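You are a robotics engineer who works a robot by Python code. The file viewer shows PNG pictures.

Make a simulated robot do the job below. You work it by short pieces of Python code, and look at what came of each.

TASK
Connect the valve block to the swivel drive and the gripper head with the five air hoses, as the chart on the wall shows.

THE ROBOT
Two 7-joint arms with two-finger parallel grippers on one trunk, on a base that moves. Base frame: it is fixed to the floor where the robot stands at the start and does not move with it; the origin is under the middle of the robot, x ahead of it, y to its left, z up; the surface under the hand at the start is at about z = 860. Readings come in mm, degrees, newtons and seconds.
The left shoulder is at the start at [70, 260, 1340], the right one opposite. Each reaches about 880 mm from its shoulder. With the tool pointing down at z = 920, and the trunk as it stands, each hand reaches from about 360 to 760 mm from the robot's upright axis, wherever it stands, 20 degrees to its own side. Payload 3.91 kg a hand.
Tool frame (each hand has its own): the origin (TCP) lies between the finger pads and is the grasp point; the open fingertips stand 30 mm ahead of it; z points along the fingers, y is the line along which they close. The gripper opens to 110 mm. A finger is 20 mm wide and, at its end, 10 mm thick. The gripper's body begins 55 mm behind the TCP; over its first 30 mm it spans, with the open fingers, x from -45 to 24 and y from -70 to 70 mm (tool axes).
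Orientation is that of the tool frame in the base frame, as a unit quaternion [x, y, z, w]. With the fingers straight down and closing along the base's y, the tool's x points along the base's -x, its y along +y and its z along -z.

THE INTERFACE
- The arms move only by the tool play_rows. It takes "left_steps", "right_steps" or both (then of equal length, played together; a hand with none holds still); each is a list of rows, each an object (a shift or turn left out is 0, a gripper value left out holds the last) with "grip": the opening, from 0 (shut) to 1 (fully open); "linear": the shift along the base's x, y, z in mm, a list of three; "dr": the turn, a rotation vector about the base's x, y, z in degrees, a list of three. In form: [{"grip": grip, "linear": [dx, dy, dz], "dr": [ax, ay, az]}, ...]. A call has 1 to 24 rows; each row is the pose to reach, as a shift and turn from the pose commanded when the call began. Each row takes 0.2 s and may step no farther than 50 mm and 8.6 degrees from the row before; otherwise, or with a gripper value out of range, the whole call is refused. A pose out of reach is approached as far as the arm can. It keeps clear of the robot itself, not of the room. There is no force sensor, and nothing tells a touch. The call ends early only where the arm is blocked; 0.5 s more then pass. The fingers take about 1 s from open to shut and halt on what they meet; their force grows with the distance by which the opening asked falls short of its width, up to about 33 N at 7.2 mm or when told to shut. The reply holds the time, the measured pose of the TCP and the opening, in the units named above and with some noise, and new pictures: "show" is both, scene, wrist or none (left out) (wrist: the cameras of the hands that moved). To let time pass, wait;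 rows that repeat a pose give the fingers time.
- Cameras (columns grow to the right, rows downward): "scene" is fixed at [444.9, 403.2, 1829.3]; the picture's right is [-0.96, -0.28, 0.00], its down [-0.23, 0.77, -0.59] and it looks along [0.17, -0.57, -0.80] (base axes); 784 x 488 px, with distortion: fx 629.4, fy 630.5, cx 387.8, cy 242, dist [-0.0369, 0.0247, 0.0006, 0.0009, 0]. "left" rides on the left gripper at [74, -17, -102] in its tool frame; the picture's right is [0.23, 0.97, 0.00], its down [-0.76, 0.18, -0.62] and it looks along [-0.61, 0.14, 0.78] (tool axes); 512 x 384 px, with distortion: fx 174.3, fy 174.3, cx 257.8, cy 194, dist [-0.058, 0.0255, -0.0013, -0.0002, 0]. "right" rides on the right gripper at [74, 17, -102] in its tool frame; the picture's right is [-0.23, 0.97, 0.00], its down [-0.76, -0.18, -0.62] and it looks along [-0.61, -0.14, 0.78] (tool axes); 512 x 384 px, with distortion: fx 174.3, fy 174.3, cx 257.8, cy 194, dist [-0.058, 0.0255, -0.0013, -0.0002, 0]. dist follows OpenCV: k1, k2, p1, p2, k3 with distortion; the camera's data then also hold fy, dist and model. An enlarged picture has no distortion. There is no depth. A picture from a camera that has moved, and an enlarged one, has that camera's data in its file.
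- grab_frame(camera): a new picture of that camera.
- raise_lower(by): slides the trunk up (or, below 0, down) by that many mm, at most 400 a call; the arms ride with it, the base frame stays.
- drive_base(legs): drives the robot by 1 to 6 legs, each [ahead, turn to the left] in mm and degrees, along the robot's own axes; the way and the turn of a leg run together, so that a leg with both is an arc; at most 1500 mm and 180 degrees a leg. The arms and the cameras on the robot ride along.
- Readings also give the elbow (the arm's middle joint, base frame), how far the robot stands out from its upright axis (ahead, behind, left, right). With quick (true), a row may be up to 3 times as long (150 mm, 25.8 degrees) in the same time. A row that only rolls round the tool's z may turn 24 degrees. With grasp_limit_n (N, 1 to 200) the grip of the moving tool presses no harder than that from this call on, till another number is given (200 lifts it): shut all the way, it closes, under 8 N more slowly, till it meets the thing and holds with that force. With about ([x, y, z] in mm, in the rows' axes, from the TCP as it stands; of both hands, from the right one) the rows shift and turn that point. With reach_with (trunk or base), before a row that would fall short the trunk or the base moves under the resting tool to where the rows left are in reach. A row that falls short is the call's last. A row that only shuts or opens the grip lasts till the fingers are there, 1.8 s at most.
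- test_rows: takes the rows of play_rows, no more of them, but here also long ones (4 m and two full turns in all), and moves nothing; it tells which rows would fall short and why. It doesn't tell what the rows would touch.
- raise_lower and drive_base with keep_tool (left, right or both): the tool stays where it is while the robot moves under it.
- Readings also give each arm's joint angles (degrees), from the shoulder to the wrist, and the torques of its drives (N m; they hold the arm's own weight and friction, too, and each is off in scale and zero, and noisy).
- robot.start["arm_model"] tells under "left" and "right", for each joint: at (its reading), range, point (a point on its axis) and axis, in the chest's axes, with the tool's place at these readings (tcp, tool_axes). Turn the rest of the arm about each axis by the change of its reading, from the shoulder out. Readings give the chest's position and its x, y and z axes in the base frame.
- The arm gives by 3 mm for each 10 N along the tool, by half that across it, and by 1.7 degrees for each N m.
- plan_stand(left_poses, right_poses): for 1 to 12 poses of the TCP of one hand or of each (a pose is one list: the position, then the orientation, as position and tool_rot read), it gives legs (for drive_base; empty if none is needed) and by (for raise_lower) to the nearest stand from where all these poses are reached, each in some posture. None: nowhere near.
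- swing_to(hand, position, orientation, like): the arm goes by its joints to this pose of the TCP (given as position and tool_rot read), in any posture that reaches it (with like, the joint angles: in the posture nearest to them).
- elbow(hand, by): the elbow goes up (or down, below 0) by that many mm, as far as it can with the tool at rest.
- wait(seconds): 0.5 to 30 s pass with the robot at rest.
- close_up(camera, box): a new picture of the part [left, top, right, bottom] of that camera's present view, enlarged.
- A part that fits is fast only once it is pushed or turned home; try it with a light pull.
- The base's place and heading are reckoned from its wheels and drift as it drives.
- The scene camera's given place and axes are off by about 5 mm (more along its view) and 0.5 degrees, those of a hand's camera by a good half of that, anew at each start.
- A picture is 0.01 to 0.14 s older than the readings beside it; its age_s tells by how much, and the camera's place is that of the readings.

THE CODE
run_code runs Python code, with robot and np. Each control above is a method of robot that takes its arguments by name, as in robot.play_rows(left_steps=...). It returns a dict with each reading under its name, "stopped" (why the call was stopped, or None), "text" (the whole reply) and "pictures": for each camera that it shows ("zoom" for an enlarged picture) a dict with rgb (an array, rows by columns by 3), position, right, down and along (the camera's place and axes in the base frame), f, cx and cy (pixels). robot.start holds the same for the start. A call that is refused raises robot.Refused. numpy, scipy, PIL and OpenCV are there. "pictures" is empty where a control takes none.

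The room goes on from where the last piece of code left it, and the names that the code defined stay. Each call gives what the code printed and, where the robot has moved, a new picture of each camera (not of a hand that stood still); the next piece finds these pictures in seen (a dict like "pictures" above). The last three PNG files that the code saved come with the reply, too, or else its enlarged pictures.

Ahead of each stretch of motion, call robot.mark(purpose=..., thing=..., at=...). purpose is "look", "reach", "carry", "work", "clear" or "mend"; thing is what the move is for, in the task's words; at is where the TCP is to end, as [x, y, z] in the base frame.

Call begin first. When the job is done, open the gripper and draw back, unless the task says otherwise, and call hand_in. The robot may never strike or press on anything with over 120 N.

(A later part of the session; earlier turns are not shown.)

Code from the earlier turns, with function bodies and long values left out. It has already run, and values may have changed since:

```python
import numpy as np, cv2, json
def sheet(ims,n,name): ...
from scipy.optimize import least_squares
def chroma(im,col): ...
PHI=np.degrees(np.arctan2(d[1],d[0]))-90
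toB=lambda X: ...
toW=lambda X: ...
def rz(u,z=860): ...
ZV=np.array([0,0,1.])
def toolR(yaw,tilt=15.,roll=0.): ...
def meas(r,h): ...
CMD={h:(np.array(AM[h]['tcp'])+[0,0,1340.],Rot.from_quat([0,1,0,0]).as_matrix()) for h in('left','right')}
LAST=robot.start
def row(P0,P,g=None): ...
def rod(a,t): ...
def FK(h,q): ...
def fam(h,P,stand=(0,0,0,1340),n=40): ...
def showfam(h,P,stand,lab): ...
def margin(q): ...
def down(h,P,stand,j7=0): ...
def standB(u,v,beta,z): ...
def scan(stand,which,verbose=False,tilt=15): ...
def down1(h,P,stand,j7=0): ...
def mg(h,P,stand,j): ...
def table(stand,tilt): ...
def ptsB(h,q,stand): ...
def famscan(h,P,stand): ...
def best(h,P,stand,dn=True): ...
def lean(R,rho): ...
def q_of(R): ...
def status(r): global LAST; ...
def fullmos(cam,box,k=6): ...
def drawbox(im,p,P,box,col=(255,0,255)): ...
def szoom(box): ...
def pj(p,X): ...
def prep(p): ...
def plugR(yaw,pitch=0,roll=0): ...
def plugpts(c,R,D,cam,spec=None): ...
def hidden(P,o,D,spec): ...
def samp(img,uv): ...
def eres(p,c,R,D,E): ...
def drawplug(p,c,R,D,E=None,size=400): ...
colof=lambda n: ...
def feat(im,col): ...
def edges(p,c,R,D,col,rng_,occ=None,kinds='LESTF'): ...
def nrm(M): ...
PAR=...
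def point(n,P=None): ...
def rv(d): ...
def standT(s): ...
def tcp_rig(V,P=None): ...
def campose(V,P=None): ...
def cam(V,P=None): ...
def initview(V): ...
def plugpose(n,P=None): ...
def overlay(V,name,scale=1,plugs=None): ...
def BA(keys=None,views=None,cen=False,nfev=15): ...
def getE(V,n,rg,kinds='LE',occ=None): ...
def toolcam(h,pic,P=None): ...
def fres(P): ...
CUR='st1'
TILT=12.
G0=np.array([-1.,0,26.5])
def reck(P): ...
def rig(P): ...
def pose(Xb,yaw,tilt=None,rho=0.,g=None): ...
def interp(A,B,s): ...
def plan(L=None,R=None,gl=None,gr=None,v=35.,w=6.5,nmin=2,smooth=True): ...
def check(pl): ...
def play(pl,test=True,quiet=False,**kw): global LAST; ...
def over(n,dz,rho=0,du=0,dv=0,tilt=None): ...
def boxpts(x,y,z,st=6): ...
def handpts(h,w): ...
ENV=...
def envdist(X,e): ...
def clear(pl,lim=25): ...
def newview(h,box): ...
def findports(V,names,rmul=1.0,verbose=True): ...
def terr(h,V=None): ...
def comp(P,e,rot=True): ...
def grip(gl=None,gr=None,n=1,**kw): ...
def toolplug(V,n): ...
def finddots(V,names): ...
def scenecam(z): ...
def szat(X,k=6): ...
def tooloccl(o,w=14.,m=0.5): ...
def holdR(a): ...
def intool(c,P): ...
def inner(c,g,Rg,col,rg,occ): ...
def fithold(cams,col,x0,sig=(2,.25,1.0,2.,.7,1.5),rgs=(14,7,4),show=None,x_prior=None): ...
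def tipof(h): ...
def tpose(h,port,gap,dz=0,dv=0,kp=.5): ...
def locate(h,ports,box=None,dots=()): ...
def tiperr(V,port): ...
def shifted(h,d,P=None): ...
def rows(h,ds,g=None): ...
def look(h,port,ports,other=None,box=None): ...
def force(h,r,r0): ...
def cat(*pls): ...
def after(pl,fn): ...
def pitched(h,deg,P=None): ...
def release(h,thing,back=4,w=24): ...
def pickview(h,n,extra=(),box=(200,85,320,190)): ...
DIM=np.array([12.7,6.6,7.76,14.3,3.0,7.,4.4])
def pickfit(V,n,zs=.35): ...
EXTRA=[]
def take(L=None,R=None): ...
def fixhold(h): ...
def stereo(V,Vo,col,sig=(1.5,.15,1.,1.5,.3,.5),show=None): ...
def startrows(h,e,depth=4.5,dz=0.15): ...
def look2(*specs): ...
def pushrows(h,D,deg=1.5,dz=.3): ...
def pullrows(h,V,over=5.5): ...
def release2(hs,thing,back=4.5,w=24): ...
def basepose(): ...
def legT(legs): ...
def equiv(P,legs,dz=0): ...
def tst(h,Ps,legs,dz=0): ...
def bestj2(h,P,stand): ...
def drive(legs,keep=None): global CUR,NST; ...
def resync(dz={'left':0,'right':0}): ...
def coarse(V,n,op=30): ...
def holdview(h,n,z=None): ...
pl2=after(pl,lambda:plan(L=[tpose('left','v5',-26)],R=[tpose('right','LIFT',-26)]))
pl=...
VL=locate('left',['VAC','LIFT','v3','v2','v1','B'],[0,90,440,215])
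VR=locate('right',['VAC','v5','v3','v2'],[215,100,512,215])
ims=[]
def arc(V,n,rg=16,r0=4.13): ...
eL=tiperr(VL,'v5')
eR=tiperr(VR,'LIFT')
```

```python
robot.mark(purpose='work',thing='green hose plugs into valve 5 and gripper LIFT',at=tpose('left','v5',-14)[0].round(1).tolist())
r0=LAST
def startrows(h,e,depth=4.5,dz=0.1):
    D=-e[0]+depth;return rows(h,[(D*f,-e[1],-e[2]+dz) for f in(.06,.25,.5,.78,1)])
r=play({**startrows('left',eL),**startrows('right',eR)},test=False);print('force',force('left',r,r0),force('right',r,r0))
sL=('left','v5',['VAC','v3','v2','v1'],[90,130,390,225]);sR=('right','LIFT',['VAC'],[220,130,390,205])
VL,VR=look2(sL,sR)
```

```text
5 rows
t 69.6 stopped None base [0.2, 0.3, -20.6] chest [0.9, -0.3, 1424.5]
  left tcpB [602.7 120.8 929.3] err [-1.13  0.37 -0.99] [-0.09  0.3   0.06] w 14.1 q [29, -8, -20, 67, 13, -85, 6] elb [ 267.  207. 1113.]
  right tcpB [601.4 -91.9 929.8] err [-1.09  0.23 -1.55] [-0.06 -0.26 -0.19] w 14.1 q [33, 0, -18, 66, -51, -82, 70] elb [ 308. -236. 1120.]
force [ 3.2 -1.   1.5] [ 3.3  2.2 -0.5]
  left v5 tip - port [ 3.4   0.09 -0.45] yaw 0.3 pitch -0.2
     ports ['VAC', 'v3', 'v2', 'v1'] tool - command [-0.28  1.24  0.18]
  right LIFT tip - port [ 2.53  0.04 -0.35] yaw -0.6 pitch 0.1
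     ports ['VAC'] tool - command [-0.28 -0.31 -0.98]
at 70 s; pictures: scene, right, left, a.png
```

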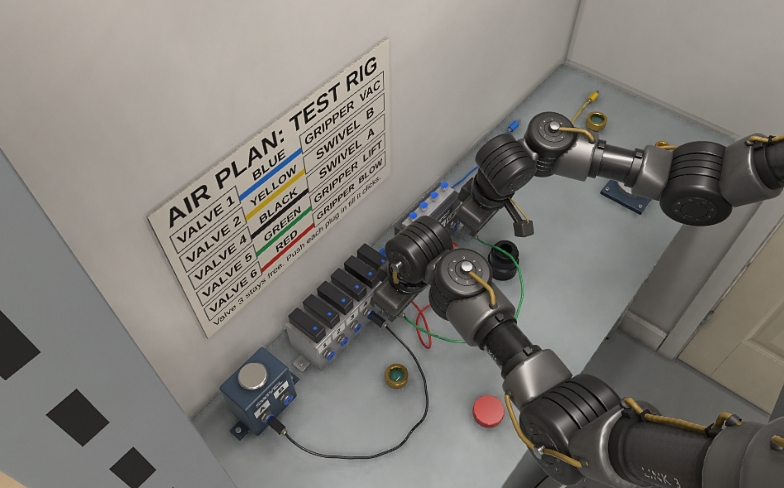

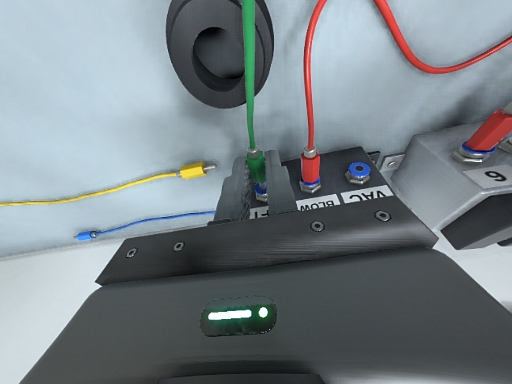

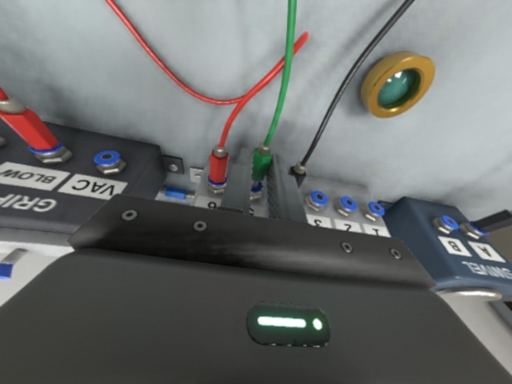

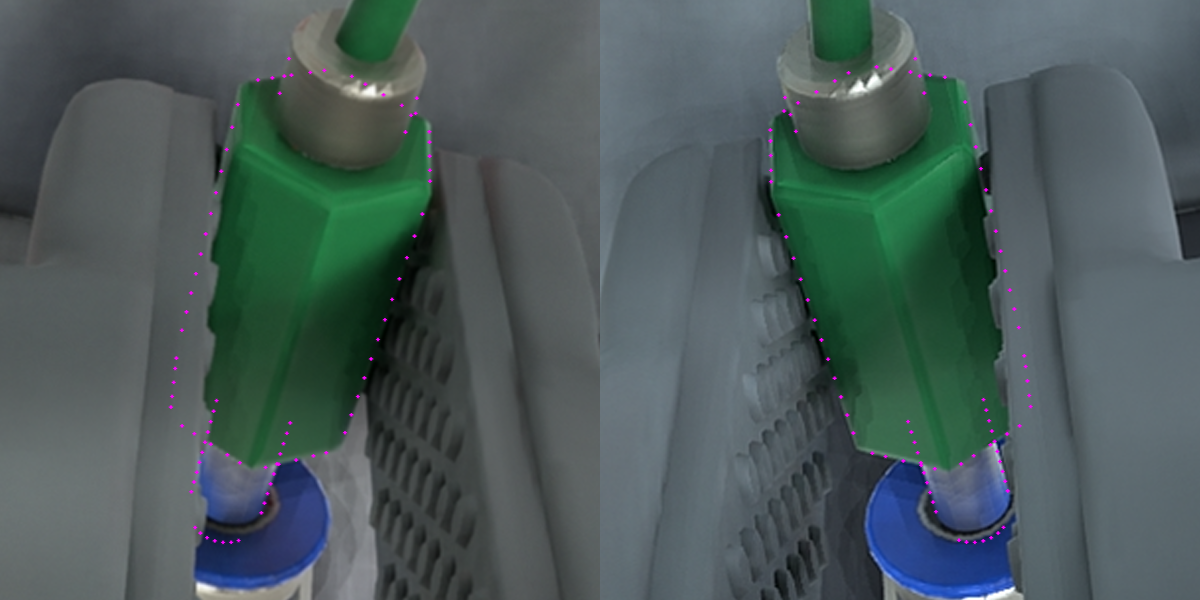

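```python
r=play({**pushrows('left',20.5,1.0),**pushrows('right',21.3,1.0)});print('force',force('left',r,r0),force('right',r,r0))
VL,VR=look2(sL,sR)
```

```text
7 rows
t 71.2 stopped None base [-0.0, 0.4, -20.6] chest [-4.8, 2.9, 1424.1]
  left tcpB [613.7 122.1 929.1] err [-10.12   1.64  -0.97] [0.03 1.21 0.18] w 14.1 q [31, -9, -19, 62, 12, -83, 6] elb [ 281.  202. 1126.]
  right tcpB [614.5 -92.1 930.1] err [-8.82 -0.01 -1.01] [-0.39  0.91  0.36] w 14.1 q [36, 0, -21, 60, -48, -80, 68] elb [ 325. -236. 1133.]
force [15.7 -0.6  6.5] [21.1  4.1  1.1]
  left v5 tip - port [14.59  0.12 -0.43] yaw 0.3 pitch -0.1
     ports ['VAC', 'v3', 'v2', 'v1'] tool - command [-9.18  1.22  0.37]
  right LIFT tip - port [15.01  0.03 -0.8 ] yaw 0.0 pitch -0.1
     ports ['VAC'] tool - command [-8.56 -0.53 -1.08]
at 71 s; pictures: scene, right, left, a.png
```

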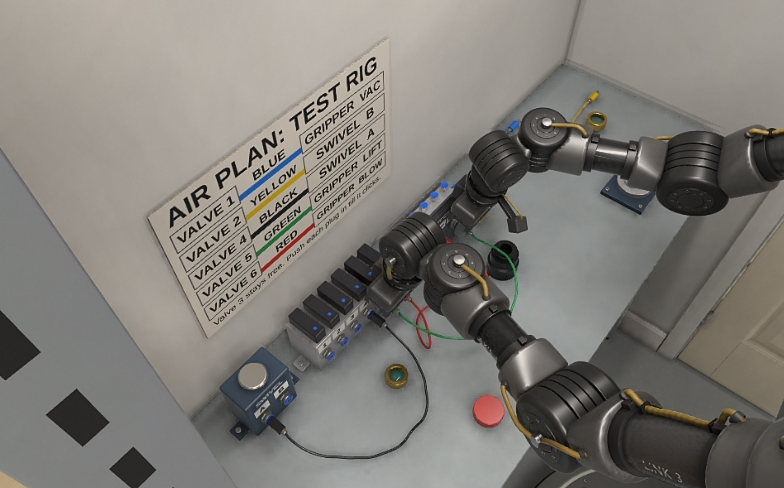

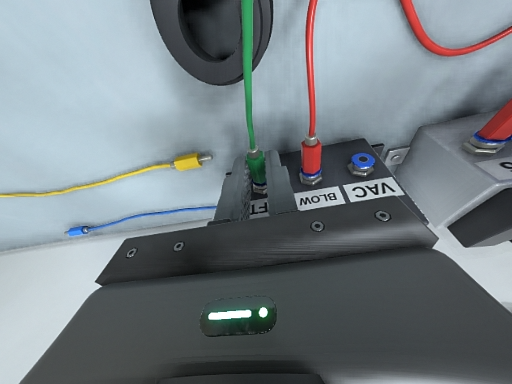

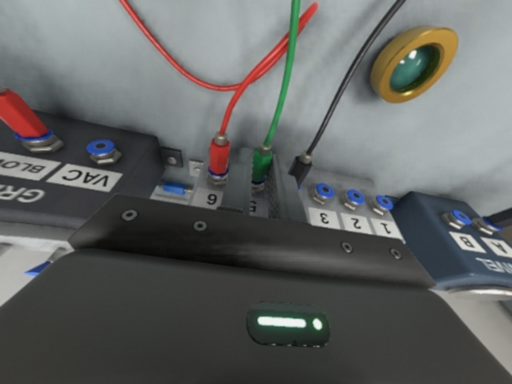

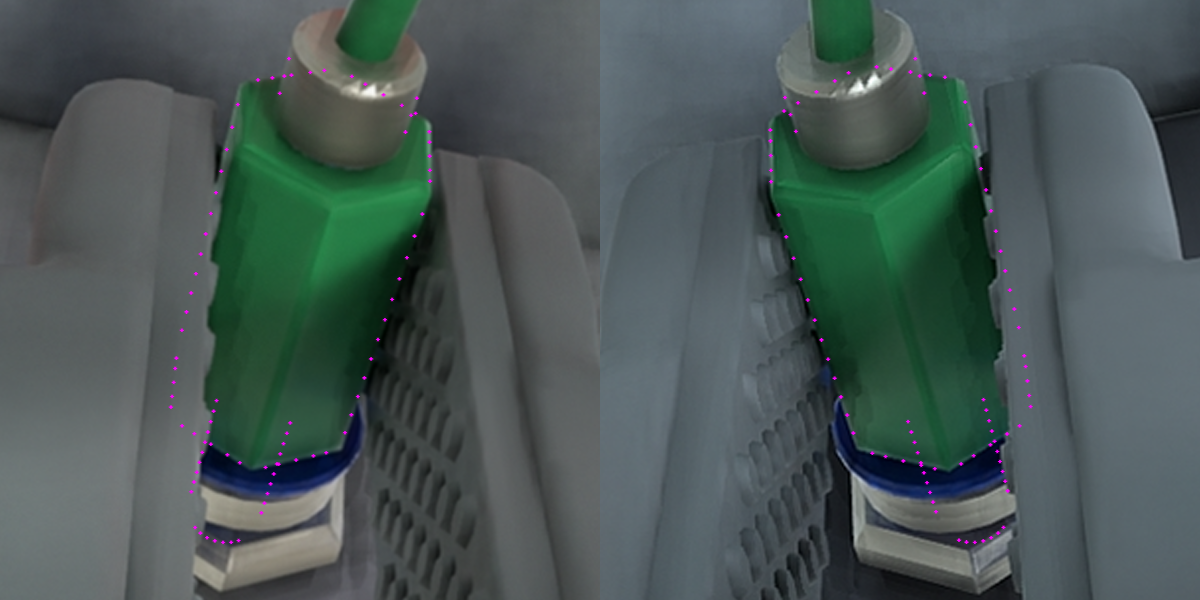

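```python
r=play({**pullrows('left',VL,6.5),**pullrows('right',VR,6.8)},test=False);print('force',force('left',r,r0),force('right',r,r0))
VL,VR=look2(sL,sR)
```

```text
4 rows
t 72.4 stopped None base [0.6, 0.2, -20.6] chest [3.7, -2.8, 1423.7]
  left tcpB [614.5 120.5 930.2] err [6.26 0.05 0.13] [-0.25 -0.26  0.13] w 14.1 q [29, -8, -20, 66, 13, -83, 6] elb [ 270.  205. 1115.]
  right tcpB [613.4 -91.4 929.1] err [ 5.37  0.74 -2.01] [-0.07 -0.32 -0.21] w 14.1 q [34, 1, -20, 65, -48, -81, 69] elb [ 314. -239. 1127.]
force [-3.4 -1.8 -0. ] [-4.5  3.7 -0.3]
  left v5 tip - port [14.44  0.18 -0.25] yaw 0.4 pitch 1.3
     ports ['VAC', 'v3', 'v2', 'v1'] tool - command [ 5.71  1.37 -0.27]
  right LIFT tip - port [14.73  0.09 -0.96] yaw -0.6 pitch 1.1
     ports ['VAC'] tool - command [ 5.96 -0.2  -1.98]
at 72 s; pictures: scene, a.png
```

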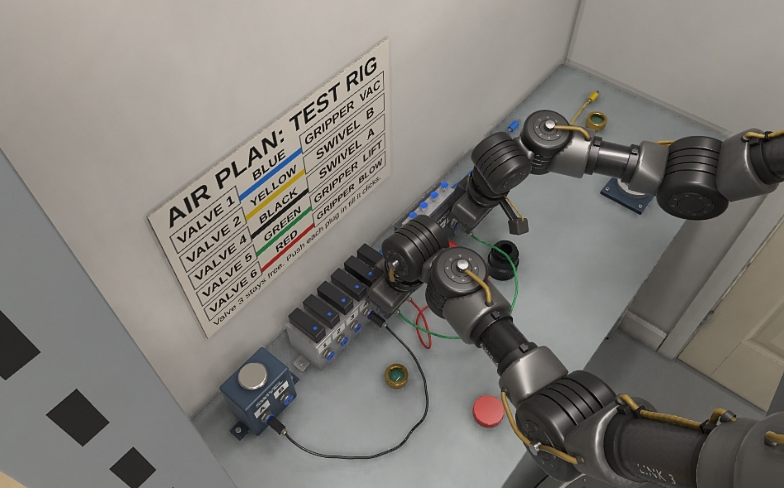

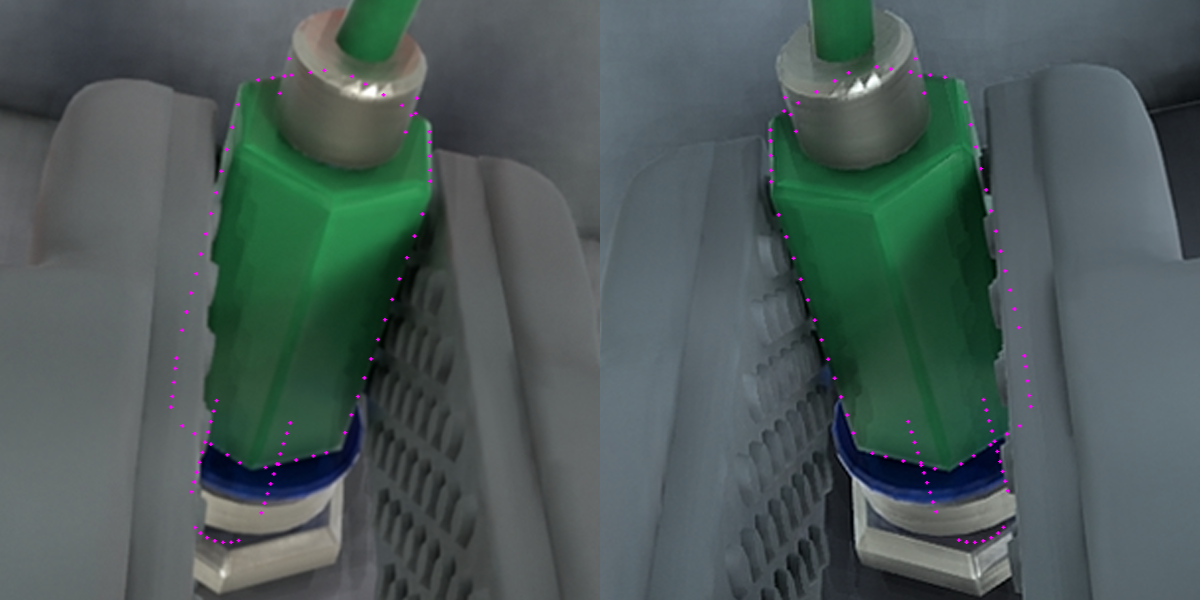

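```python
release2(['left','right'],'green hose plugs',back=5,w=21)
ENV['p_v5']=('b',(595,629),(112,126),913);ENV['p_LIFT']=('b',(595,629),(-103,-88),913)
def standof(legs,z=1425):
    _,_,p,a=legT(legs);return (p[0],p[1],a,z)
for lg in([[0,-25],[110,0],[0,8]],[[0,-35],[125,0],[0,20]],[[0,-45],[150,0],[0,33]],[[0,-45],[150,0],[0,27]],[[0,-55],[180,0],[0,43]]):
    s=standof(lg);print(lg,toB([s[0],s[1],0])[:2].round(),round(s[2]-PHI))
    print('    yL',bestj2('left',over('yellowL',0),s),'yR',bestj2('right',over('yellowR',0),s),'bR',bestj2('right',over('blueR',0,15,tilt=8),s),'bL',bestj2('left',pose((580,-170,867),65),s))
    for b in(25,32,40):
        s2=(s[0],s[1],PHI+b,1425);print('    beta',b,'B',bestj2('left',tpose('left','B',-25),s2),'v2',bestj2('right',tpose('right','v2',-25),s2))
```

```text
[[0, -25], [110, 0], [0, 8]] [102. -42.] -14
    yL [41, -16, -31, 36, -31, -87, 168] yR [47, 13, -8, 26, -9, -68, 80] bR [52, 7, -46, 29, -40, -47, 145] bL [28, -12, -41, 61, -7, -96, 128]
    beta 25 B [55, 8, -54, 44, -64, -42, 74] v2 [47, -11, -44, 42, -52, -73, 117]
    beta 32 B [56, -4, -45, 28, -54, -47, 53] v2 [58, -2, -72, 46, -73, -46, 158]
    beta 40 B None v2 [37, 1, -22, 61, -78, -86, 136]
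[[0, -35], [125, 0], [0, 20]] [106. -67.] -12
    yL [39, -15, -31, 41, -33, -90, 168] yR [49, 20, -23, 28, -44, -62, 120] bR [54, 10, -60, 36, -49, -41, 165] bL [26, -11, -42, 65, -4, -97, 124]
    beta 25 B [54, 10, -51, 43, -64, -42, 70] v2 [46, -15, -41, 39, -36, -76, 100]
    beta 32 B [55, -3, -37, 28, -51, -52, 45] v2 [54, -6, -55, 40, -67, -61, 141]
    beta 40 B None v2 [56, 5, -66, 53, -78, -50, 164]
[[0, -45], [150, 0], [0, 33]] [ 111. -101.] -9
    yL [34, -13, -31, 50, -27, -94, 159] yR [54, 26, -57, 34, -65, -40, 160] bR [48, 13, -50, 47, -50, -52, 165] bL [24, -9, -45, 69, 3, -98, 116]
    beta 25 B [55, 12, -49, 40, -63, -41, 65] v2 [49, -22, -39, 27, -17, -72, 84]
    beta 32 B [55, -1, -33, 25, -49, -52, 37] v2 [48, -12, -40, 38, -44, -74, 113]
    beta 40 B None v2 [57, -1, -65, 42, -72, -50, 157]
[[0, -45], [150, 0], [0, 27]] [ 111. -101.] -15
    yL [48, -8, -44, 34, -79, -71, -143] yR [52, 16, -35, 26, -50, -58, 133] bR [52, 4, -54, 34, -44, -48, 157] bL [22, -4, -47, 75, 21, -101, 104]
    beta 25 B [55, 12, -49, 40, -63, -41, 65] v2 [49, -22, -39, 27, -17, -72, 84]
    beta 32 B [55, -1, -33, 25, -49, -52, 37] v2 [48, -12, -40, 38, -44, -74, 113]
    beta 40 B None v2 [57, -1, -65, 42, -72, -50, 157]
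[[0, -55], [180, 0], [0, 43]] [ 110. -142.] -9
    yL [51, -9, -55, 33, -79, -61, -142] yR [51, 25, -52, 41, -68, -47, 166] bR [46, 9, -48, 48, -49, -57, 165] bL [22, -4, -47, 76, 15, -100, 104]
    beta 25 B [56, 12, -43, 31, -59, -41, 52] v2 None
    beta 32 B [51, -3, -11, 27, -27, -64, 4] v2 None
    beta 40 B None v2 [50, -8, -38, 37, -46, -73, 117]
at 75 s; pictures: scene, right, left
```

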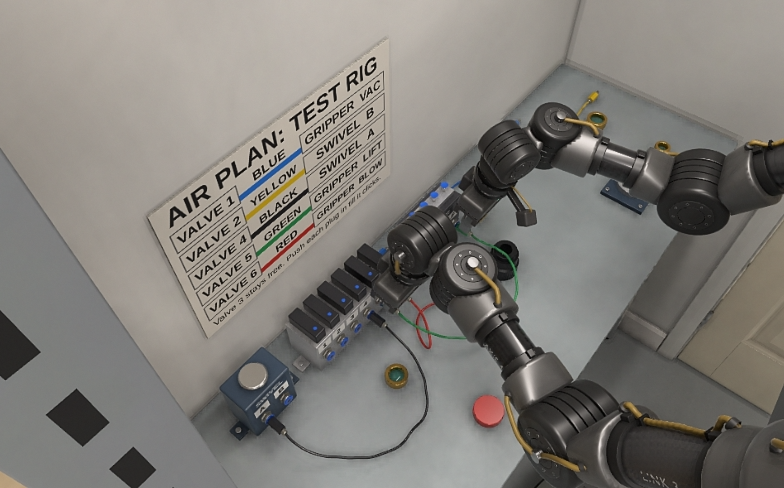

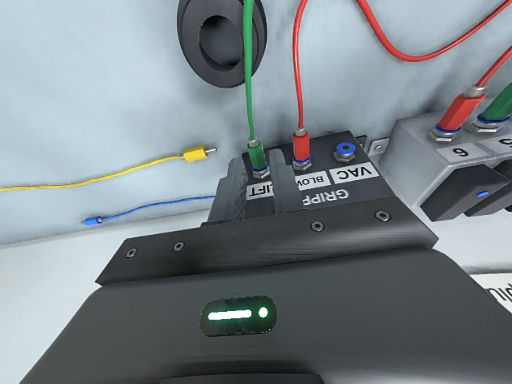

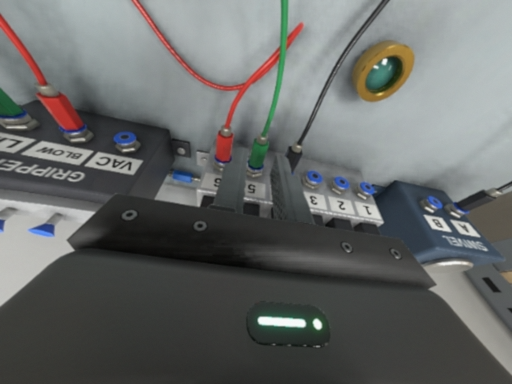

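```python
tuckL=pose((520,130,1000),25,rho=20);tuckR=pose((500,-200,1000),-25,rho=22)
def tst2(legs,dz,Ls,Rs,pre=((),())):
    kw={'left_steps':[row(CMD['left'],P) for P in list(pre[0])+[equiv(P,legs,dz) for P in Ls]],'right_steps':[row(CMD['right'],P) for P in list(pre[1])+[equiv(P,legs,dz) for P in Rs]]}
    t=robot.test_rows(**kw)['text'];import re;return re.sub(r'; (with reach_with|the last pose|another|no clear|it does)[^)]*','',t)
for lg,dz in(([[0,-18],[112,0]],-50),([[0,-20],[112,0]],-70),([[0,-25],[112,0],[0,8]],-40),([[0,-35],[118,20]],-40),([[0,-42],[122,27]],-30)):
    s=standof(lg);print(lg,dz,toB([s[0],s[1],0])[:2].round(),round(s[2]-PHI))
    print('   ',tst2(lg,dz,[pose((590,-150,990),70,rho=14),over('yellowL',40,4),over('yellowL',-3),over('yellowL',30,4,dv=-5),pose((560,-170,1010),50,rho=25)],
      [pose((590,-520,980),-65,rho=10),over('yellowR',40,2),over('yellowR',-3),over('yellowR',30,2,dv=5),pose((560,-480,1010),-55,rho=20)],([tuckL],[tuckR])))
```

```text
[[0, -18], [112, 0]] -50 [108. -30.] -15
    left hand would fall short: row 2, 3, 4, 5, 6 (row 2: joint 6 at its end (1 is at the shoulder); short by 40.0 mm and 23.0 degrees)
[[0, -20], [112, 0]] -70 [107. -33.] -17
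    left hand would fall short: row 2, 3, 6 (row 2: joint 6 at its end (1 is at the shoulder); short by 45.0 mm and 28.0 degrees)
[[0, -25], [112, 0], [0, 8]] -40 [104. -42.] -14
    left hand would fall short: row 2, 3, 4, 5, 6 (row 2: joint 6 at its end (1 is at the shoulder); short by 30.0 mm and 19.0 degrees)
[[0, -35], [118, 20]] -40 [109. -45.] -12
    left hand would fall short: row 2, 3, 4, 5, 6 (row 2: joint 6 at its end (1 is at the shoulder); short by 33.0 mm and 17.0 degrees)
[[0, -42], [122, 27]] -30 [109. -53.] -12
    left hand would fall short: row 2, 3, 4, 5, 6 (row 2: joint 6 at its end (1 is at the shoulder); short by 26.0 mm and 14.0 degrees)
at 75 s; pictures: scene
```

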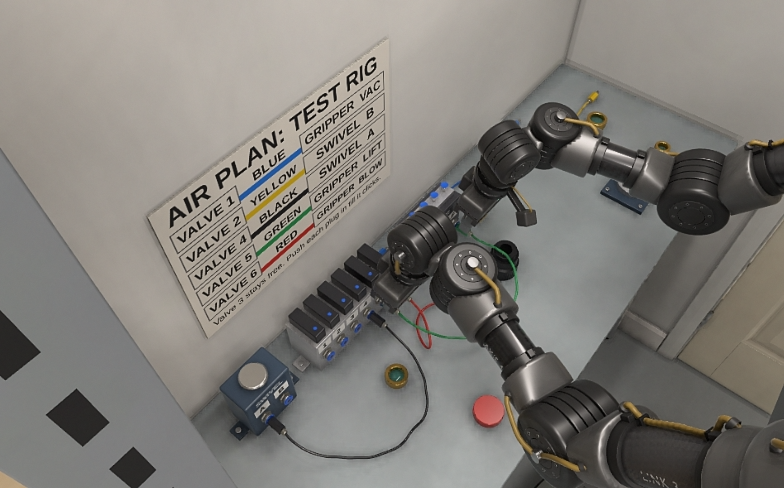

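```python
def away(h,X,yaw,amt,stand,tilt=None,rho=0):
    """pose whose fingers also lean away from the shoulder by amt"""
    Rc=rod(ZV,np.radians(stand[2]));sh=Rc@np.array([70,260 if h=='left' else -260,0.])+[stand[0],stand[1],0]
    Xw=toW(np.array(X,float));d=Xw-sh;d[2]=0;d/=np.linalg.norm(d)
    R=rod(np.cross(d,ZV),np.radians(amt))@lean(toolR(yaw,TILT if tilt is None else tilt),rho);return reck((Xw-R@G0,R))
def at(n,dz,du=0,dv=0): return (PAR[n][0]+du,PAR[n][1]+dv,PAR['zp'][0]+dz)
for lg,dz in(([[0,-18],[112,0]],-50),([[0,-20],[112,0]],-60),([[0,-25],[112,0],[0,8]],-40),([[0,-35],[118,20]],-40),([[0,-42],[122,27]],-30)):
    s=standof(lg);print(lg,dz,toB([s[0],s[1],0])[:2].round(),round(s[2]-PHI))
    print('   ',tst2(lg,dz,[away('left',(595,-170,985),60,28,s),away('left',at('yellowL',38),90,8,s),over('yellowL',-3),away('left',at('yellowL',30,0,-5),90,6,s),away('left',(560,-170,1010),50,35,s)],
      [pose((590,-520,980),-65,rho=10),over('yellowR',40,2),over('yellowR',-3),over('yellowR',30,2,dv=5),pose((560,-480,1010),-55,rho=20)],([tuckL],[tuckR])))
```

```text
[[0, -18], [112, 0]] -50 [108. -30.] -15
    left hand would fall short: row 4, 5 (row 4: the arm would meet the robot's body; short by 33.0 mm and 7.0 degrees)
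[[0, -20], [112, 0]] -60 [107. -33.] -17
    every row is in reach
[[0, -25], [112, 0], [0, 8]] -40 [104. -42.] -14
    left hand would fall short: row 4, 5 (row 4: the arm would meet the robot's body; short by 36.0 mm and 8.0 degrees)
[[0, -35], [118, 20]] -40 [109. -45.] -12
    left hand would fall short: row 3, 4, 5 (row 3: the arm would meet the robot's body; short by 5.0 mm and 2.0 degrees)
[[0, -42], [122, 27]] -30 [109. -53.] -12
    left hand would fall short: row 3, 4, 5 (row 3: the arm would meet the robot's body; short by 4.0 mm and 2.0 degrees)
at 75 s; pictures: scene
```

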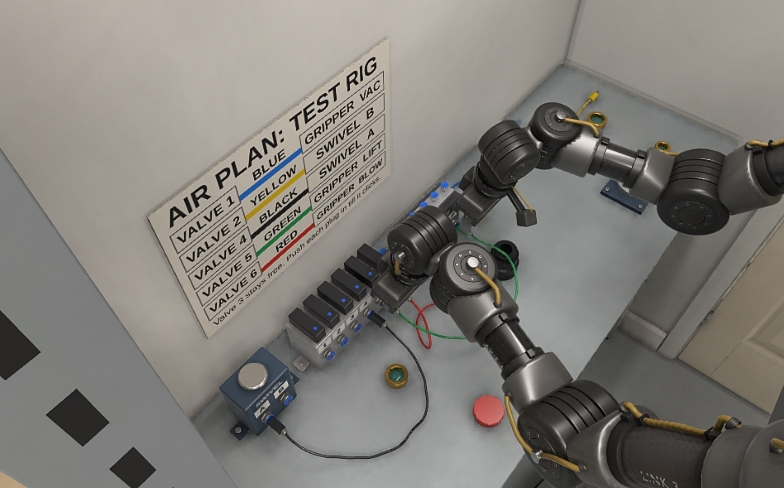

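```python
for lg,dz in(([[0,-21.5],[112,0]],-70),([[0,-23],[108,0]],-70),([[0,-20],[108,0]],-70),([[0,-23],[115,0]],-85),([[0,-24.5],[110,0]],-85)):
    s=standof(lg);print(lg,dz,toB([s[0],s[1],0])[:2].round(),round(s[2]-PHI))
    print('   ',tst2(lg,dz,[away('left',(595,-170,985),60,28,s),away('left',at('yellowL',38),90,10,s),over('yellowL',-3),away('left',at('yellowL',30,0,-5),90,8,s),away('left',(560,-170,1010),50,35,s)],
      [pose((590,-520,980),-65,rho=10),over('yellowR',40,2),over('yellowR',-3,dv=-6),over('yellowR',30,2,dv=5),pose((560,-480,1010),-55,rho=20)],([tuckL],[tuckR])))
for b in(22,27,32):
    lg=[[0,-22],[112,0],[0,19.5+b]];s=standof(lg)
    print(b,tst2(lg,-70,[away('left',(520,380,1000),15,25,s),tpose('left','B',5),tpose('left','B',-27),tpose('left','B',5,30,60),tpose('left','B',5,30,60),tpose('left','B',5,30,60)],
      [away('right',(540,100,1000),-10,25,s),tpose('right','v2',10,20,-70),tpose('right','v2',10,20,-70),tpose('right','v2',10,20,-70),tpose('right','v2',5),tpose('right','v2',-27)],([tuckL],[tuckR])))
```

```text
[[0, -21.5], [112, 0]] -70 [106. -36.] -19
    every row is in reach
[[0, -23], [108, 0]] -70 [101. -37.] -20
    every row is in reach
[[0, -20], [108, 0]] -70 [103. -32.] -17
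    every row is in reach
[[0, -23], [115, 0]] -85 [108. -40.] -20
    every row is in reach
[[0, -24.5], [110, 0]] -85 [102. -41.] -22
    every row is in reach
22 left hand would fall short: row 5 (row 5: the arm would meet the robot's body; short by 36.0 mm and 0.0 degrees)
right hand would fall short: row 6, 7 (row 6: the arm would meet the robot's body; short by 25.0 mm and 0.0 degrees)
27 every row is in reach
32 every row is in reach
at 75 s; pictures: scene
```

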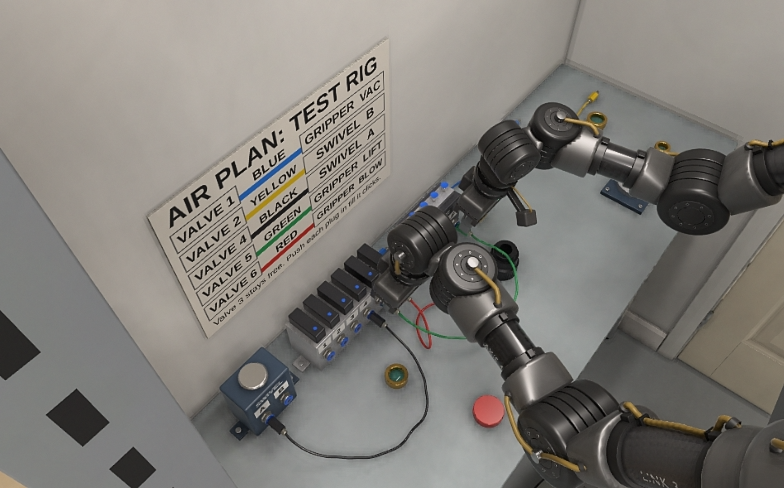

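```python
lg=[[0,-22],[110,0]];sY=standof(lg,1355)
hiL=away('left',(590,-175,985),60,28,sY);hiR=pose((560,-470,995),-55,rho=16)
for h,P in(('left',hiL),('left',over('yellowL',0)),('right',hiR),('right',over('yellowR',0))):
    o=[x for x in famscan(h,P,sY) if x[0][5]<-40]
    print(h,[(x[1][3].round().tolist(),x[1][4].round().tolist()) for x in(min(o,key=lambda x:x[1][3][2]),max(o,key=lambda x:x[1][3][2]))])
pl=plan(L=[pose((570,105,985),15,rho=12),equiv(hiL,lg,-70)],R=[pose((585,-125,985),-8,rho=10),equiv(hiR,lg,-70)],gl=32,gr=32,v=35,w=7.5)
print(len(pl['left']),check(pl));clear(pl,20)
```

```text
left [([380.0, 84.0, 1011.0], [499.0, -73.0, 1137.0]), ([520.0, 127.0, 1088.0], [469.0, -99.0, 1122.0])]
left [([434.0, 27.0, 1060.0], [585.0, -152.0, 1066.0]), ([487.0, -10.0, 1125.0], [668.0, -148.0, 1071.0])]
right [([238.0, -358.0, 1013.0], [424.0, -421.0, 1141.0]), ([244.0, -483.0, 1061.0], [445.0, -389.0, 1137.0])]
right [([350.0, -452.0, 1129.0], [561.0, -543.0, 1082.0]), ([400.0, -428.0, 1185.0], [601.0, -508.0, 1098.0])]
14 every row is in reach
clearance {}
at 75 s; pictures: scene
```

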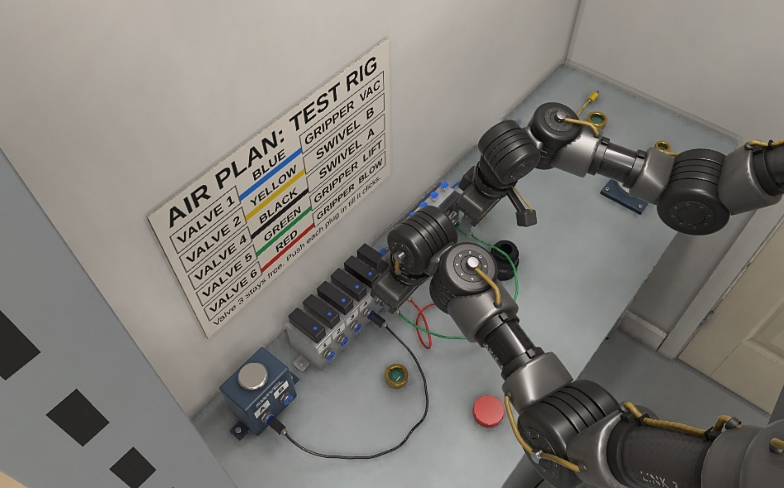

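```python
robot.mark(purpose='reach',thing='yellow hose',at=over('yellowL',0)[0].round(1).tolist())
r=play(pl)
def rel_err(): return {h:(meas(LAST,h)[0]-CMD[h][0],meas(LAST,h)[1]@CMD[h][1].T) for h in CMD}
def sync(e):
    for h in CMD: p,R=meas(LAST,h);CMD[h]=(p-e[h][0]*[.5,.5,.7],R)
e0=rel_err()
r=drive(lg)
if not r['stopped']:
    r=robot.raise_lower(by=-70);status(r);sync(e0);print(r['stands out'])
```

```text
14 rows
t 77.8 stopped None base [0.2, 0.3, -20.6] chest [1.0, 0.4, 1424.6]
  left tcpB [ 494.2   57.8 1078.8] err [-0.71  0.82  0.2 ] [ 0.14 -0.1  -0.01] w 32.3 q [41, 10, -74, 110, 51, -111, 107] elb [ 310.  308. 1142.]
  right tcpB [ 578.3 -225.1 1087. ] err [-0.44  0.27 -1.69] [-0.16  0.09 -0.  ] w 32.0 q [24, -11, 18, 108, -42, -108, 59] elb [ 258. -187. 1095.]
t 81.6 stopped None base [83.5, -74.3, -42.1] chest [79.6, -73.0, 1425.1]
  left tcpB [ 583.7 -162.9 1079.8] err [-3.39  1.35  1.2 ] [-0.26 -0.23 -0.29] w 32.3 q [41, 10, -74, 110, 51, -111, 107] elb [ 503.  133. 1145.]
  right tcpB [ 558.9 -457.9 1089.1] err [-2.79 -0.27  0.41] [-0.16 -0.13 -0.07] w 32.0 q [23, -9, 14, 109, -35, -107, 56] elb [ 266. -314. 1092.]
t 83.1 stopped None base [83.5, -74.3, -42.1] chest [81.9, -75.0, 1354.1]
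  left tcpB [ 584.2 -165.5 1009.4] err [ -2.92  -1.27 -69.2 ] [-0.18 -0.15 -0.27] w 32.3 q [41, 10, -74, 110, 51, -111, 107] elb [ 509.  134. 1074.]
  right tcpB [ 559.3 -458.1 1018.2] err [ -2.4   -0.43 -70.49] [-0.12 -0.02 -0.07] w 32.0 q [23, -9, 13, 109, -35, -107, 56] elb [ 262. -315. 1022.]
[602.0, 284.0, 361.0, 325.0]
at 83 s; pictures: scene, right, left
```

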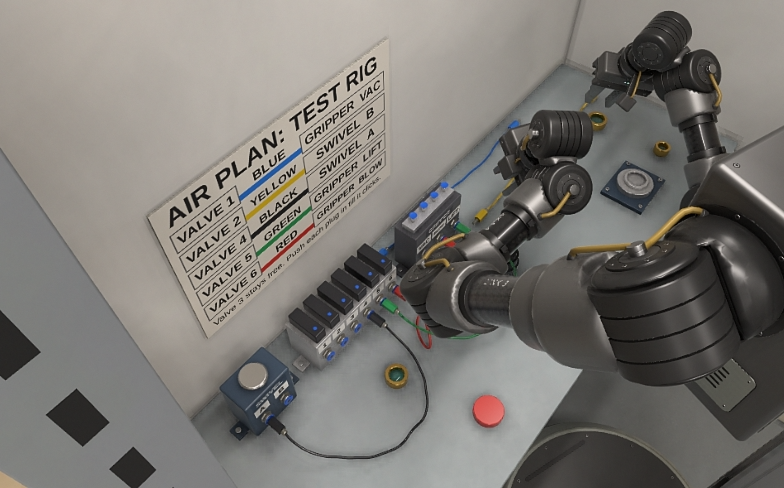

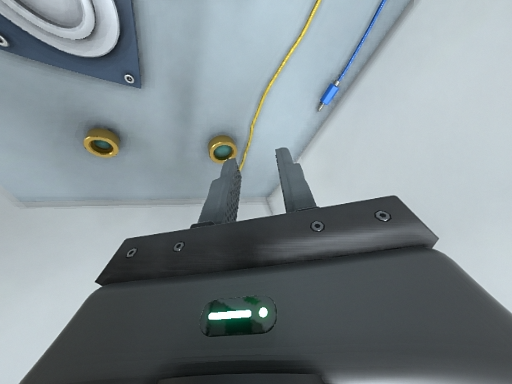

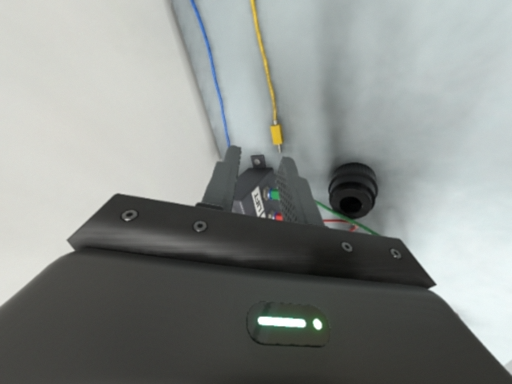

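```python
def reloc(specs,zs=.5):
    Vs=[]
    for h,box,ns in specs:
        V=newview(h,box);Vs.append(V)
        for n in ns: coarse(V,n,22)
    keys=[CUR]+['n%d'%V['id'] for V in Vs]
    EXTRA[:]=[lambda P:np.array([(P['n%d'%V['id']][2]-.5*(CMD[V['h']][0][2]-V['tcp'][0][2]))/zs for V in Vs])]
    BA(keys,Vs,cen=True)
    for rg in(10,5,4):
        for V,(h,box,ns) in zip(Vs,specs):
            for n in ns: getE(V,n,rg)
        BA(keys,Vs)
    EXTRA[:]=[];print(BA.info,[PAR[k] for k in keys])
    for V in Vs: print(V['h'],'tool-cmd',toB(terr(V['h'],V)[0]))
    ims=[drawplug(cam(V),*plugpose(n),DIM,size=500) for V,s in zip(Vs,specs) for n in s[2]];sheet(ims,len(ims),'a.png');return Vs
Vs=reloc([('left',[225,95,320,175],['yellowL']),('right',[285,55,375,135],['blueR'])])
pl=plan(L=[away('left',at('yellowL',85,-10),78,19,sY),away('left',at('yellowL',36),90,8,sY)],R=[pose((603,-570,955),-75,rho=8),over('yellowR',36,1)],v=30,w=7)
print(len(pl['left']),check(pl));clear(pl,25)
pl2=after(pl,lambda:plan(L=[over('yellowL',-2)],R=[over('yellowR',-2)]));print(check(pl2));clear(pl2,20)
```

```text
[(55, 'left', [0.31]), (56, 'right', [0.22])] [array([-0.73,  3.94, -0.79]), array([ 0.16,  0.74,  0.07,  0.04, -0.02,  0.02]), array([-0.17, -0.7 ,  0.43, -0.05,  0.01, -0.06])]
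left tool-cmd [-0.5   1.15  0.21]
right tool-cmd [-0.1  -0.57 -0.75]
9 every row is in reach
clearance {}
every row is in reach
clearance {('left', 'finger', 'table'): (-1.3, 11), ('right', 'finger', 'table'): (-1.3, 11)}
at 83 s; pictures: scene, a.png
```

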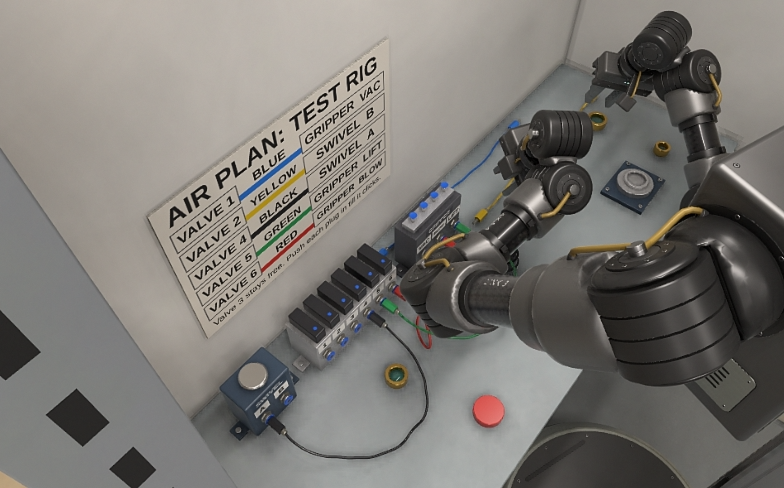

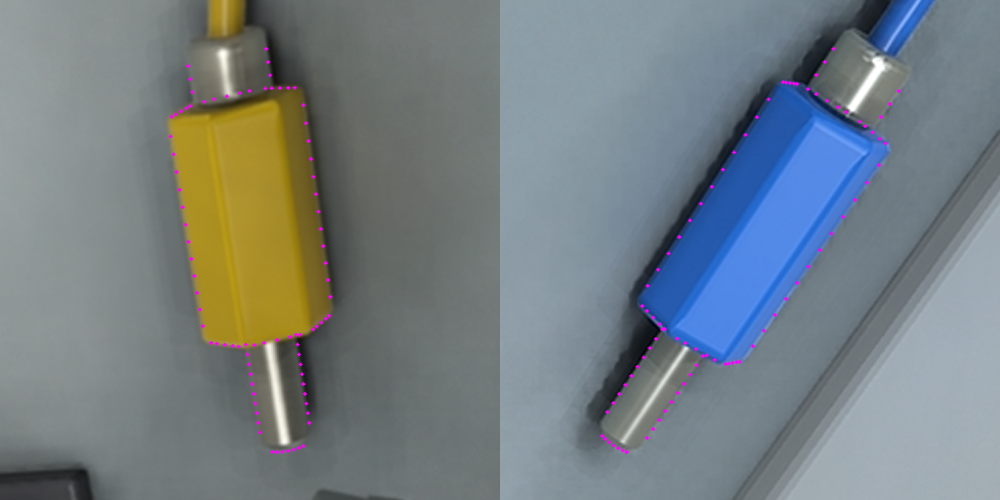

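```python
r=play(pl)
VaL,VaR=reloc([('left',[200,70,320,190],['yellowL']),('right',[200,70,320,190],['yellowR'])],.4)
for V,n in((VaL,'yellowL'),(VaR,'yellowR')): print(toolplug(V,n)[0])
```

```text
9 rows
t 85.3 stopped None base [83.4, -74.3, -42.2] chest [81.3, -75.0, 1355.2]
  left tcpB [ 627.8 -169.   928.6] err [2.56 1.46 0.07] [-0.23  0.3   0.08] w 32.3 q [37, -5, -54, 74, 52, -115, 109] elb [ 465.   52. 1069.]
  right tcpB [ 634.  -614.7  927.2] err [ 0.46 -0.36 -0.95] [-0.01  0.21  0.01] w 32.0 q [47, 11, -5, 47, -16, -88, 81] elb [ 341. -468. 1125.]
[(57, 'left', [0.34]), (58, 'right', [0.28])] [array([-4.87,  1.64, -0.46]), array([-0.02,  0.28, -0.16,  0.02,  0.03, -0.01]), array([-0.02, -0.26,  0.34, -0.01, -0.  , -0.01])]
left tool-cmd [ 2.43  1.7  -0.09]
right tool-cmd [ 0.55 -0.61 -0.61]
[ 4.24  3.75 61.83]
[ 7.15 -1.61 60.93]
at 85 s; pictures: scene, right, left, a.png
```

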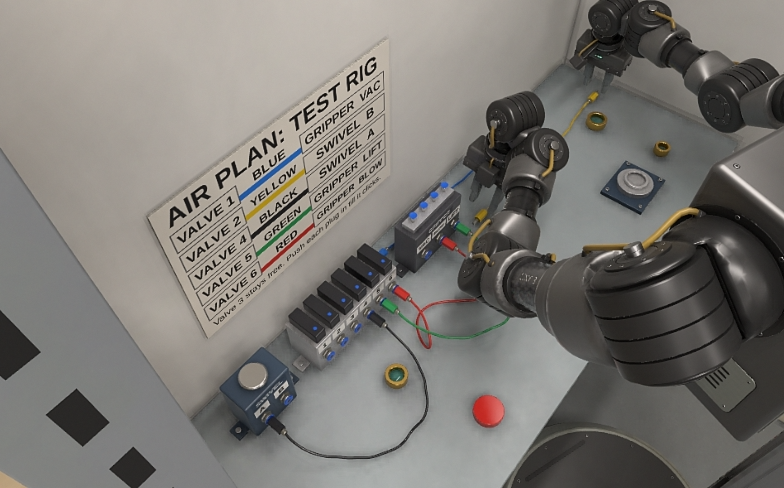

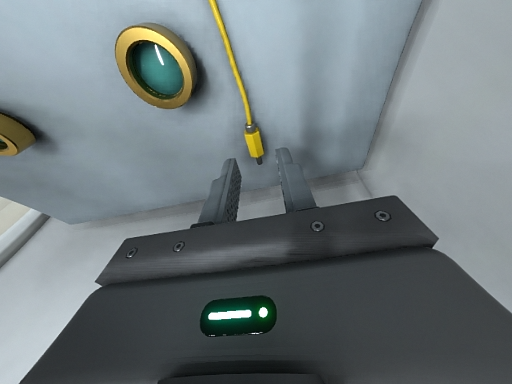

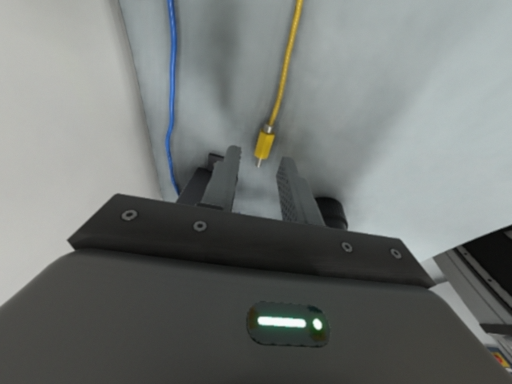

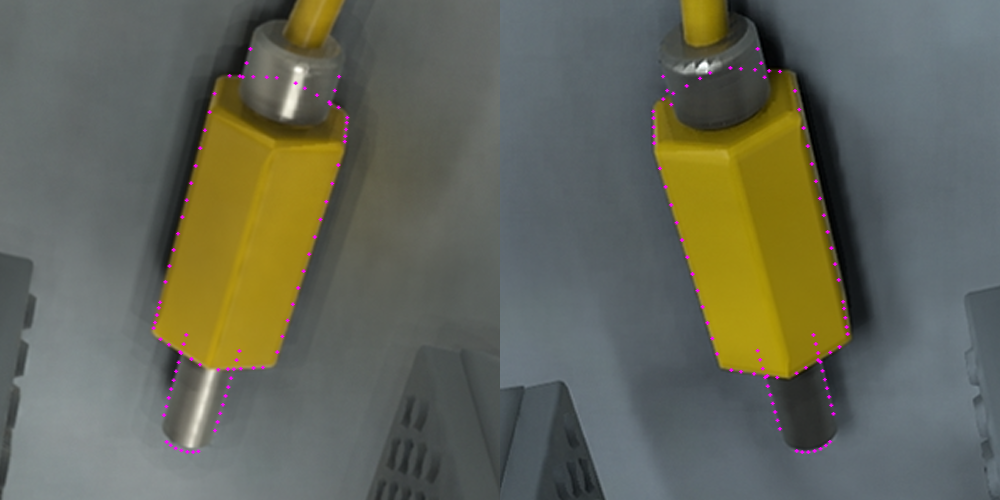

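```python
eL,eR=terr('left',VaL),terr('right',VaR)
gL=comp(over('yellowL',0.3),(eL[0]*.5,eL[1]),False);gR=comp(over('yellowR',0.2),eR,False)
pl=plan(L=[gL],R=[gR],v=11);r=play(pl)
VcL=newview('left',[215,130,300,194]);VcR=newview('right',[215,130,300,194])
pickfit(VcL,'yellowL');pickfit(VcR,'yellowR')
sheet([drawplug(cam(V),*plugpose(n),DIM,size=600) for V,n in((VcL,'yellowL'),(VcR,'yellowR'))],2,'a.png')
```

```text
5 rows
t 86.9 stopped None base [83.5, -74.3, -42.1] chest [81.2, -75.1, 1355.2]
  left tcpB [ 629.7 -172.5  892. ] err [ 1.17  1.17 -0.5 ] [-0.09  0.08 -0.12] w 32.3 q [37, -11, -48, 59, 48, -110, 105] elb [ 450.   21. 1077.]
  right tcpB [ 632.8 -614.   892.8] err [ 0.03 -0.45 -0.16] [ 0.1  -0.06 -0.06] w 32.0 q [49, 11, -8, 38, -13, -82, 81] elb [ 346. -466. 1131.]
left yellowL n [ 0.23  0.74  0.17  0.04  0.03 -0.02] [(59, 'left', [0.47])] plug in tool [ 0.04 -0.17 26.29] tool-cmd [ 1.08  1.94 -0.33]
right yellowR n [ 0.15 -0.25  0.27 -0.02 -0.03 -0.01] [(60, 'right', [0.51])] plug in tool [-0.84  0.24 27.39] tool-cmd [ 0.27 -0.62  0.1 ]
at 87 s; pictures: scene, right, left, a.png
```

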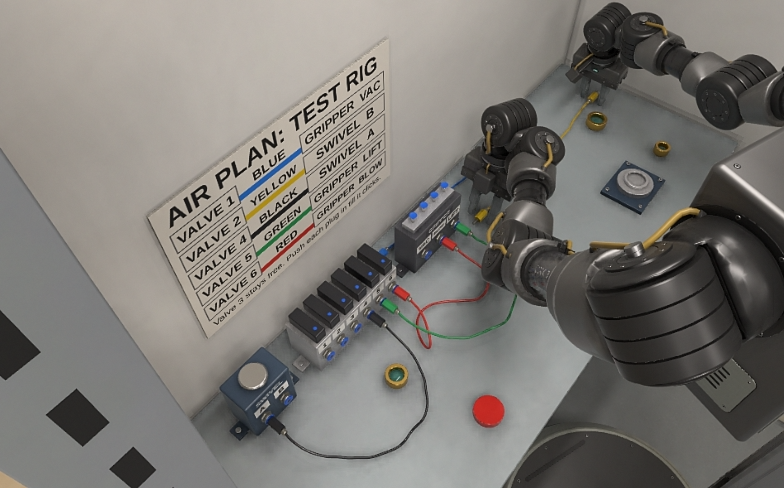

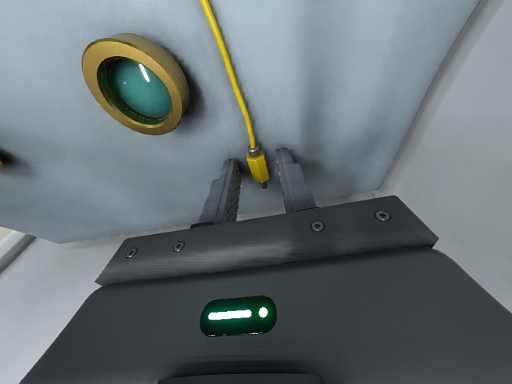

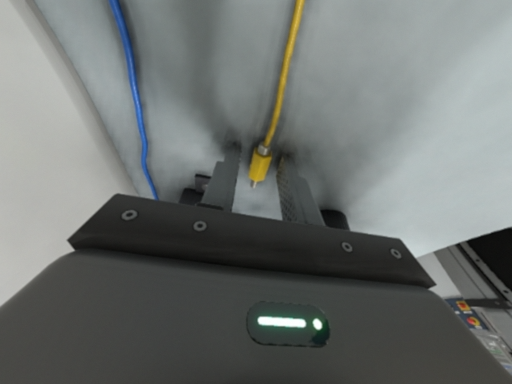

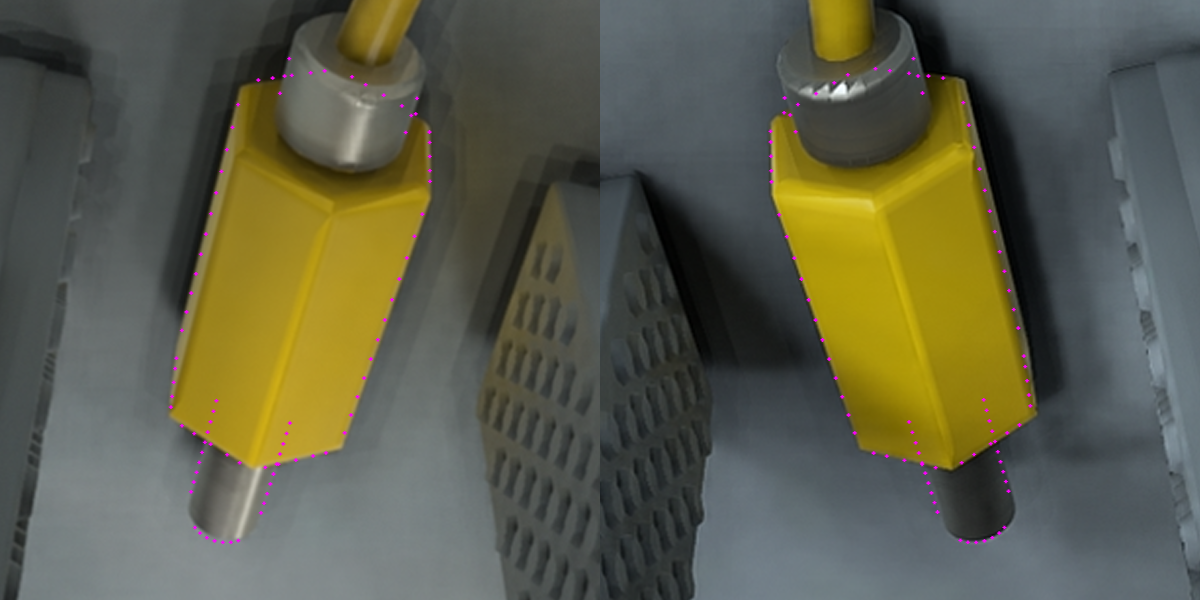

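```python
r=grip(0,0)
VbL,i1=holdview('left','yellowL',26.2);VbR,i2=holdview('right','yellowR',27.0);sheet([i1,i2],2,'a.png')
lg=[[0,48]];sI=standof(lg,1355);sY=standof([],1355);print(toB([sI[0],sI[1],0]),sI[2]-PHI)
c0=toB([sY[0],sY[1],0])[:2];bY=sY[2]-PHI
def polar(r,az,z): return (c0[0]+r*np.cos(np.radians(az)),c0[1]+r*np.sin(np.radians(az)),z)
rideL=away('left',polar(530,bY+16,1085),bY+35,42,sY);rideR=away('right',polar(530,bY-16,1085),bY-35,42,sY)
pl=plan(L=[away('left',at('yellowL',28,-2,-4),88,7,sY),away('left',(605,-160,985),60,28,sY),rideL],
        R=[over('yellowR',30,2,dv=5),pose((590,-520,975),-72,rho=12),rideR],v=[20,40,42],w=7.5)
print(len(pl['left']),check(pl));clear(pl,25)
print([round(np.linalg.norm(a[0][0]+a[0][1]@G0-b[0][0]-b[0][1]@G0)) for a,b in zip(pl['left'],pl['right'])])
def posts(s):
    return ([away('left',(490,400,1000),12,22,s),away('left',(548,408,962),3,8,s),away('left',(568,408,950),0,4,s)],
            [away('right',(505,190,1000),-8,25,s),away('right',(560,215,945),0,8,s),tpose('right','v2',6)])
a,b=posts(sI)
print(tst2(lg,0,a+[a[-1],a[-1],tpose('left','B',5),tpose('left','B',-27)],b+[tpose('right','v2',-27)]+[tpose('right','v2',25,50,-70)]*3,([pl['left'][5][0],pl['left'][9][0],rideL],[pl['right'][5][0],pl['right'][9][0],rideR])))
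```

```text
t 87.6 stopped None base [83.5, -74.3, -42.1] chest [81.2, -75.2, 1355.2]
  left tcpB [ 629.9 -172.4  891.8] err [ 1.35  1.25 -0.7 ] [-0.09  0.08 -0.12] w 14.1 q [37, -11, -48, 59, 48, -110, 105] elb [ 450.   21. 1077.]
  right tcpB [ 633.  -614.2  892.5] err [ 0.2  -0.59 -0.46] [ 0.1  -0.06 -0.06] w 13.9 q [49, 11, -8, 38, -13, -82, 81] elb [ 346. -466. 1131.]
left from bench pose [-0.72  0.12 26.07]
hold [ 0.14  0.01 26.31 -0.18 -0.16 -0.37] sd [0.23 0.07 0.35 0.34 0.2  0.6 ] n 30 med 0.36 tip [-26.25  -0.07  32.  ]
right from bench pose [-0.99  0.33 26.84]
hold [-0.33 -0.22 26.54  0.06  0.14 -0.06] sd [0.27 0.08 0.43 0.27 0.17 0.48] n 24 med 0.22 tip [-26.75  -0.15  32.13]
[105.97 -35.54   0.  ] 29.021367007510285
15 every row is in reach
clearance {('left', 'finger', 'table'): (8.5, 0), ('right', 'finger', 'table'): (9.4, 0)}
[451, 445, 434, 418, 401, 383, 367, 354, 343, 332, 322, 313, 303, 296, 292]
left hand would fall short: row 5, 6, 7, 8, 9 (row 5: the arm would meet the robot's body; short by 49.0 mm and 13.0 degrees)
right hand would fall short: row 8, 9, 10 (row 8: joint 6 at its end (1 is at the shoulder); short by 15.0 mm and 0.0 degrees)
at 88 s; pictures: scene, right, left, a.png
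```

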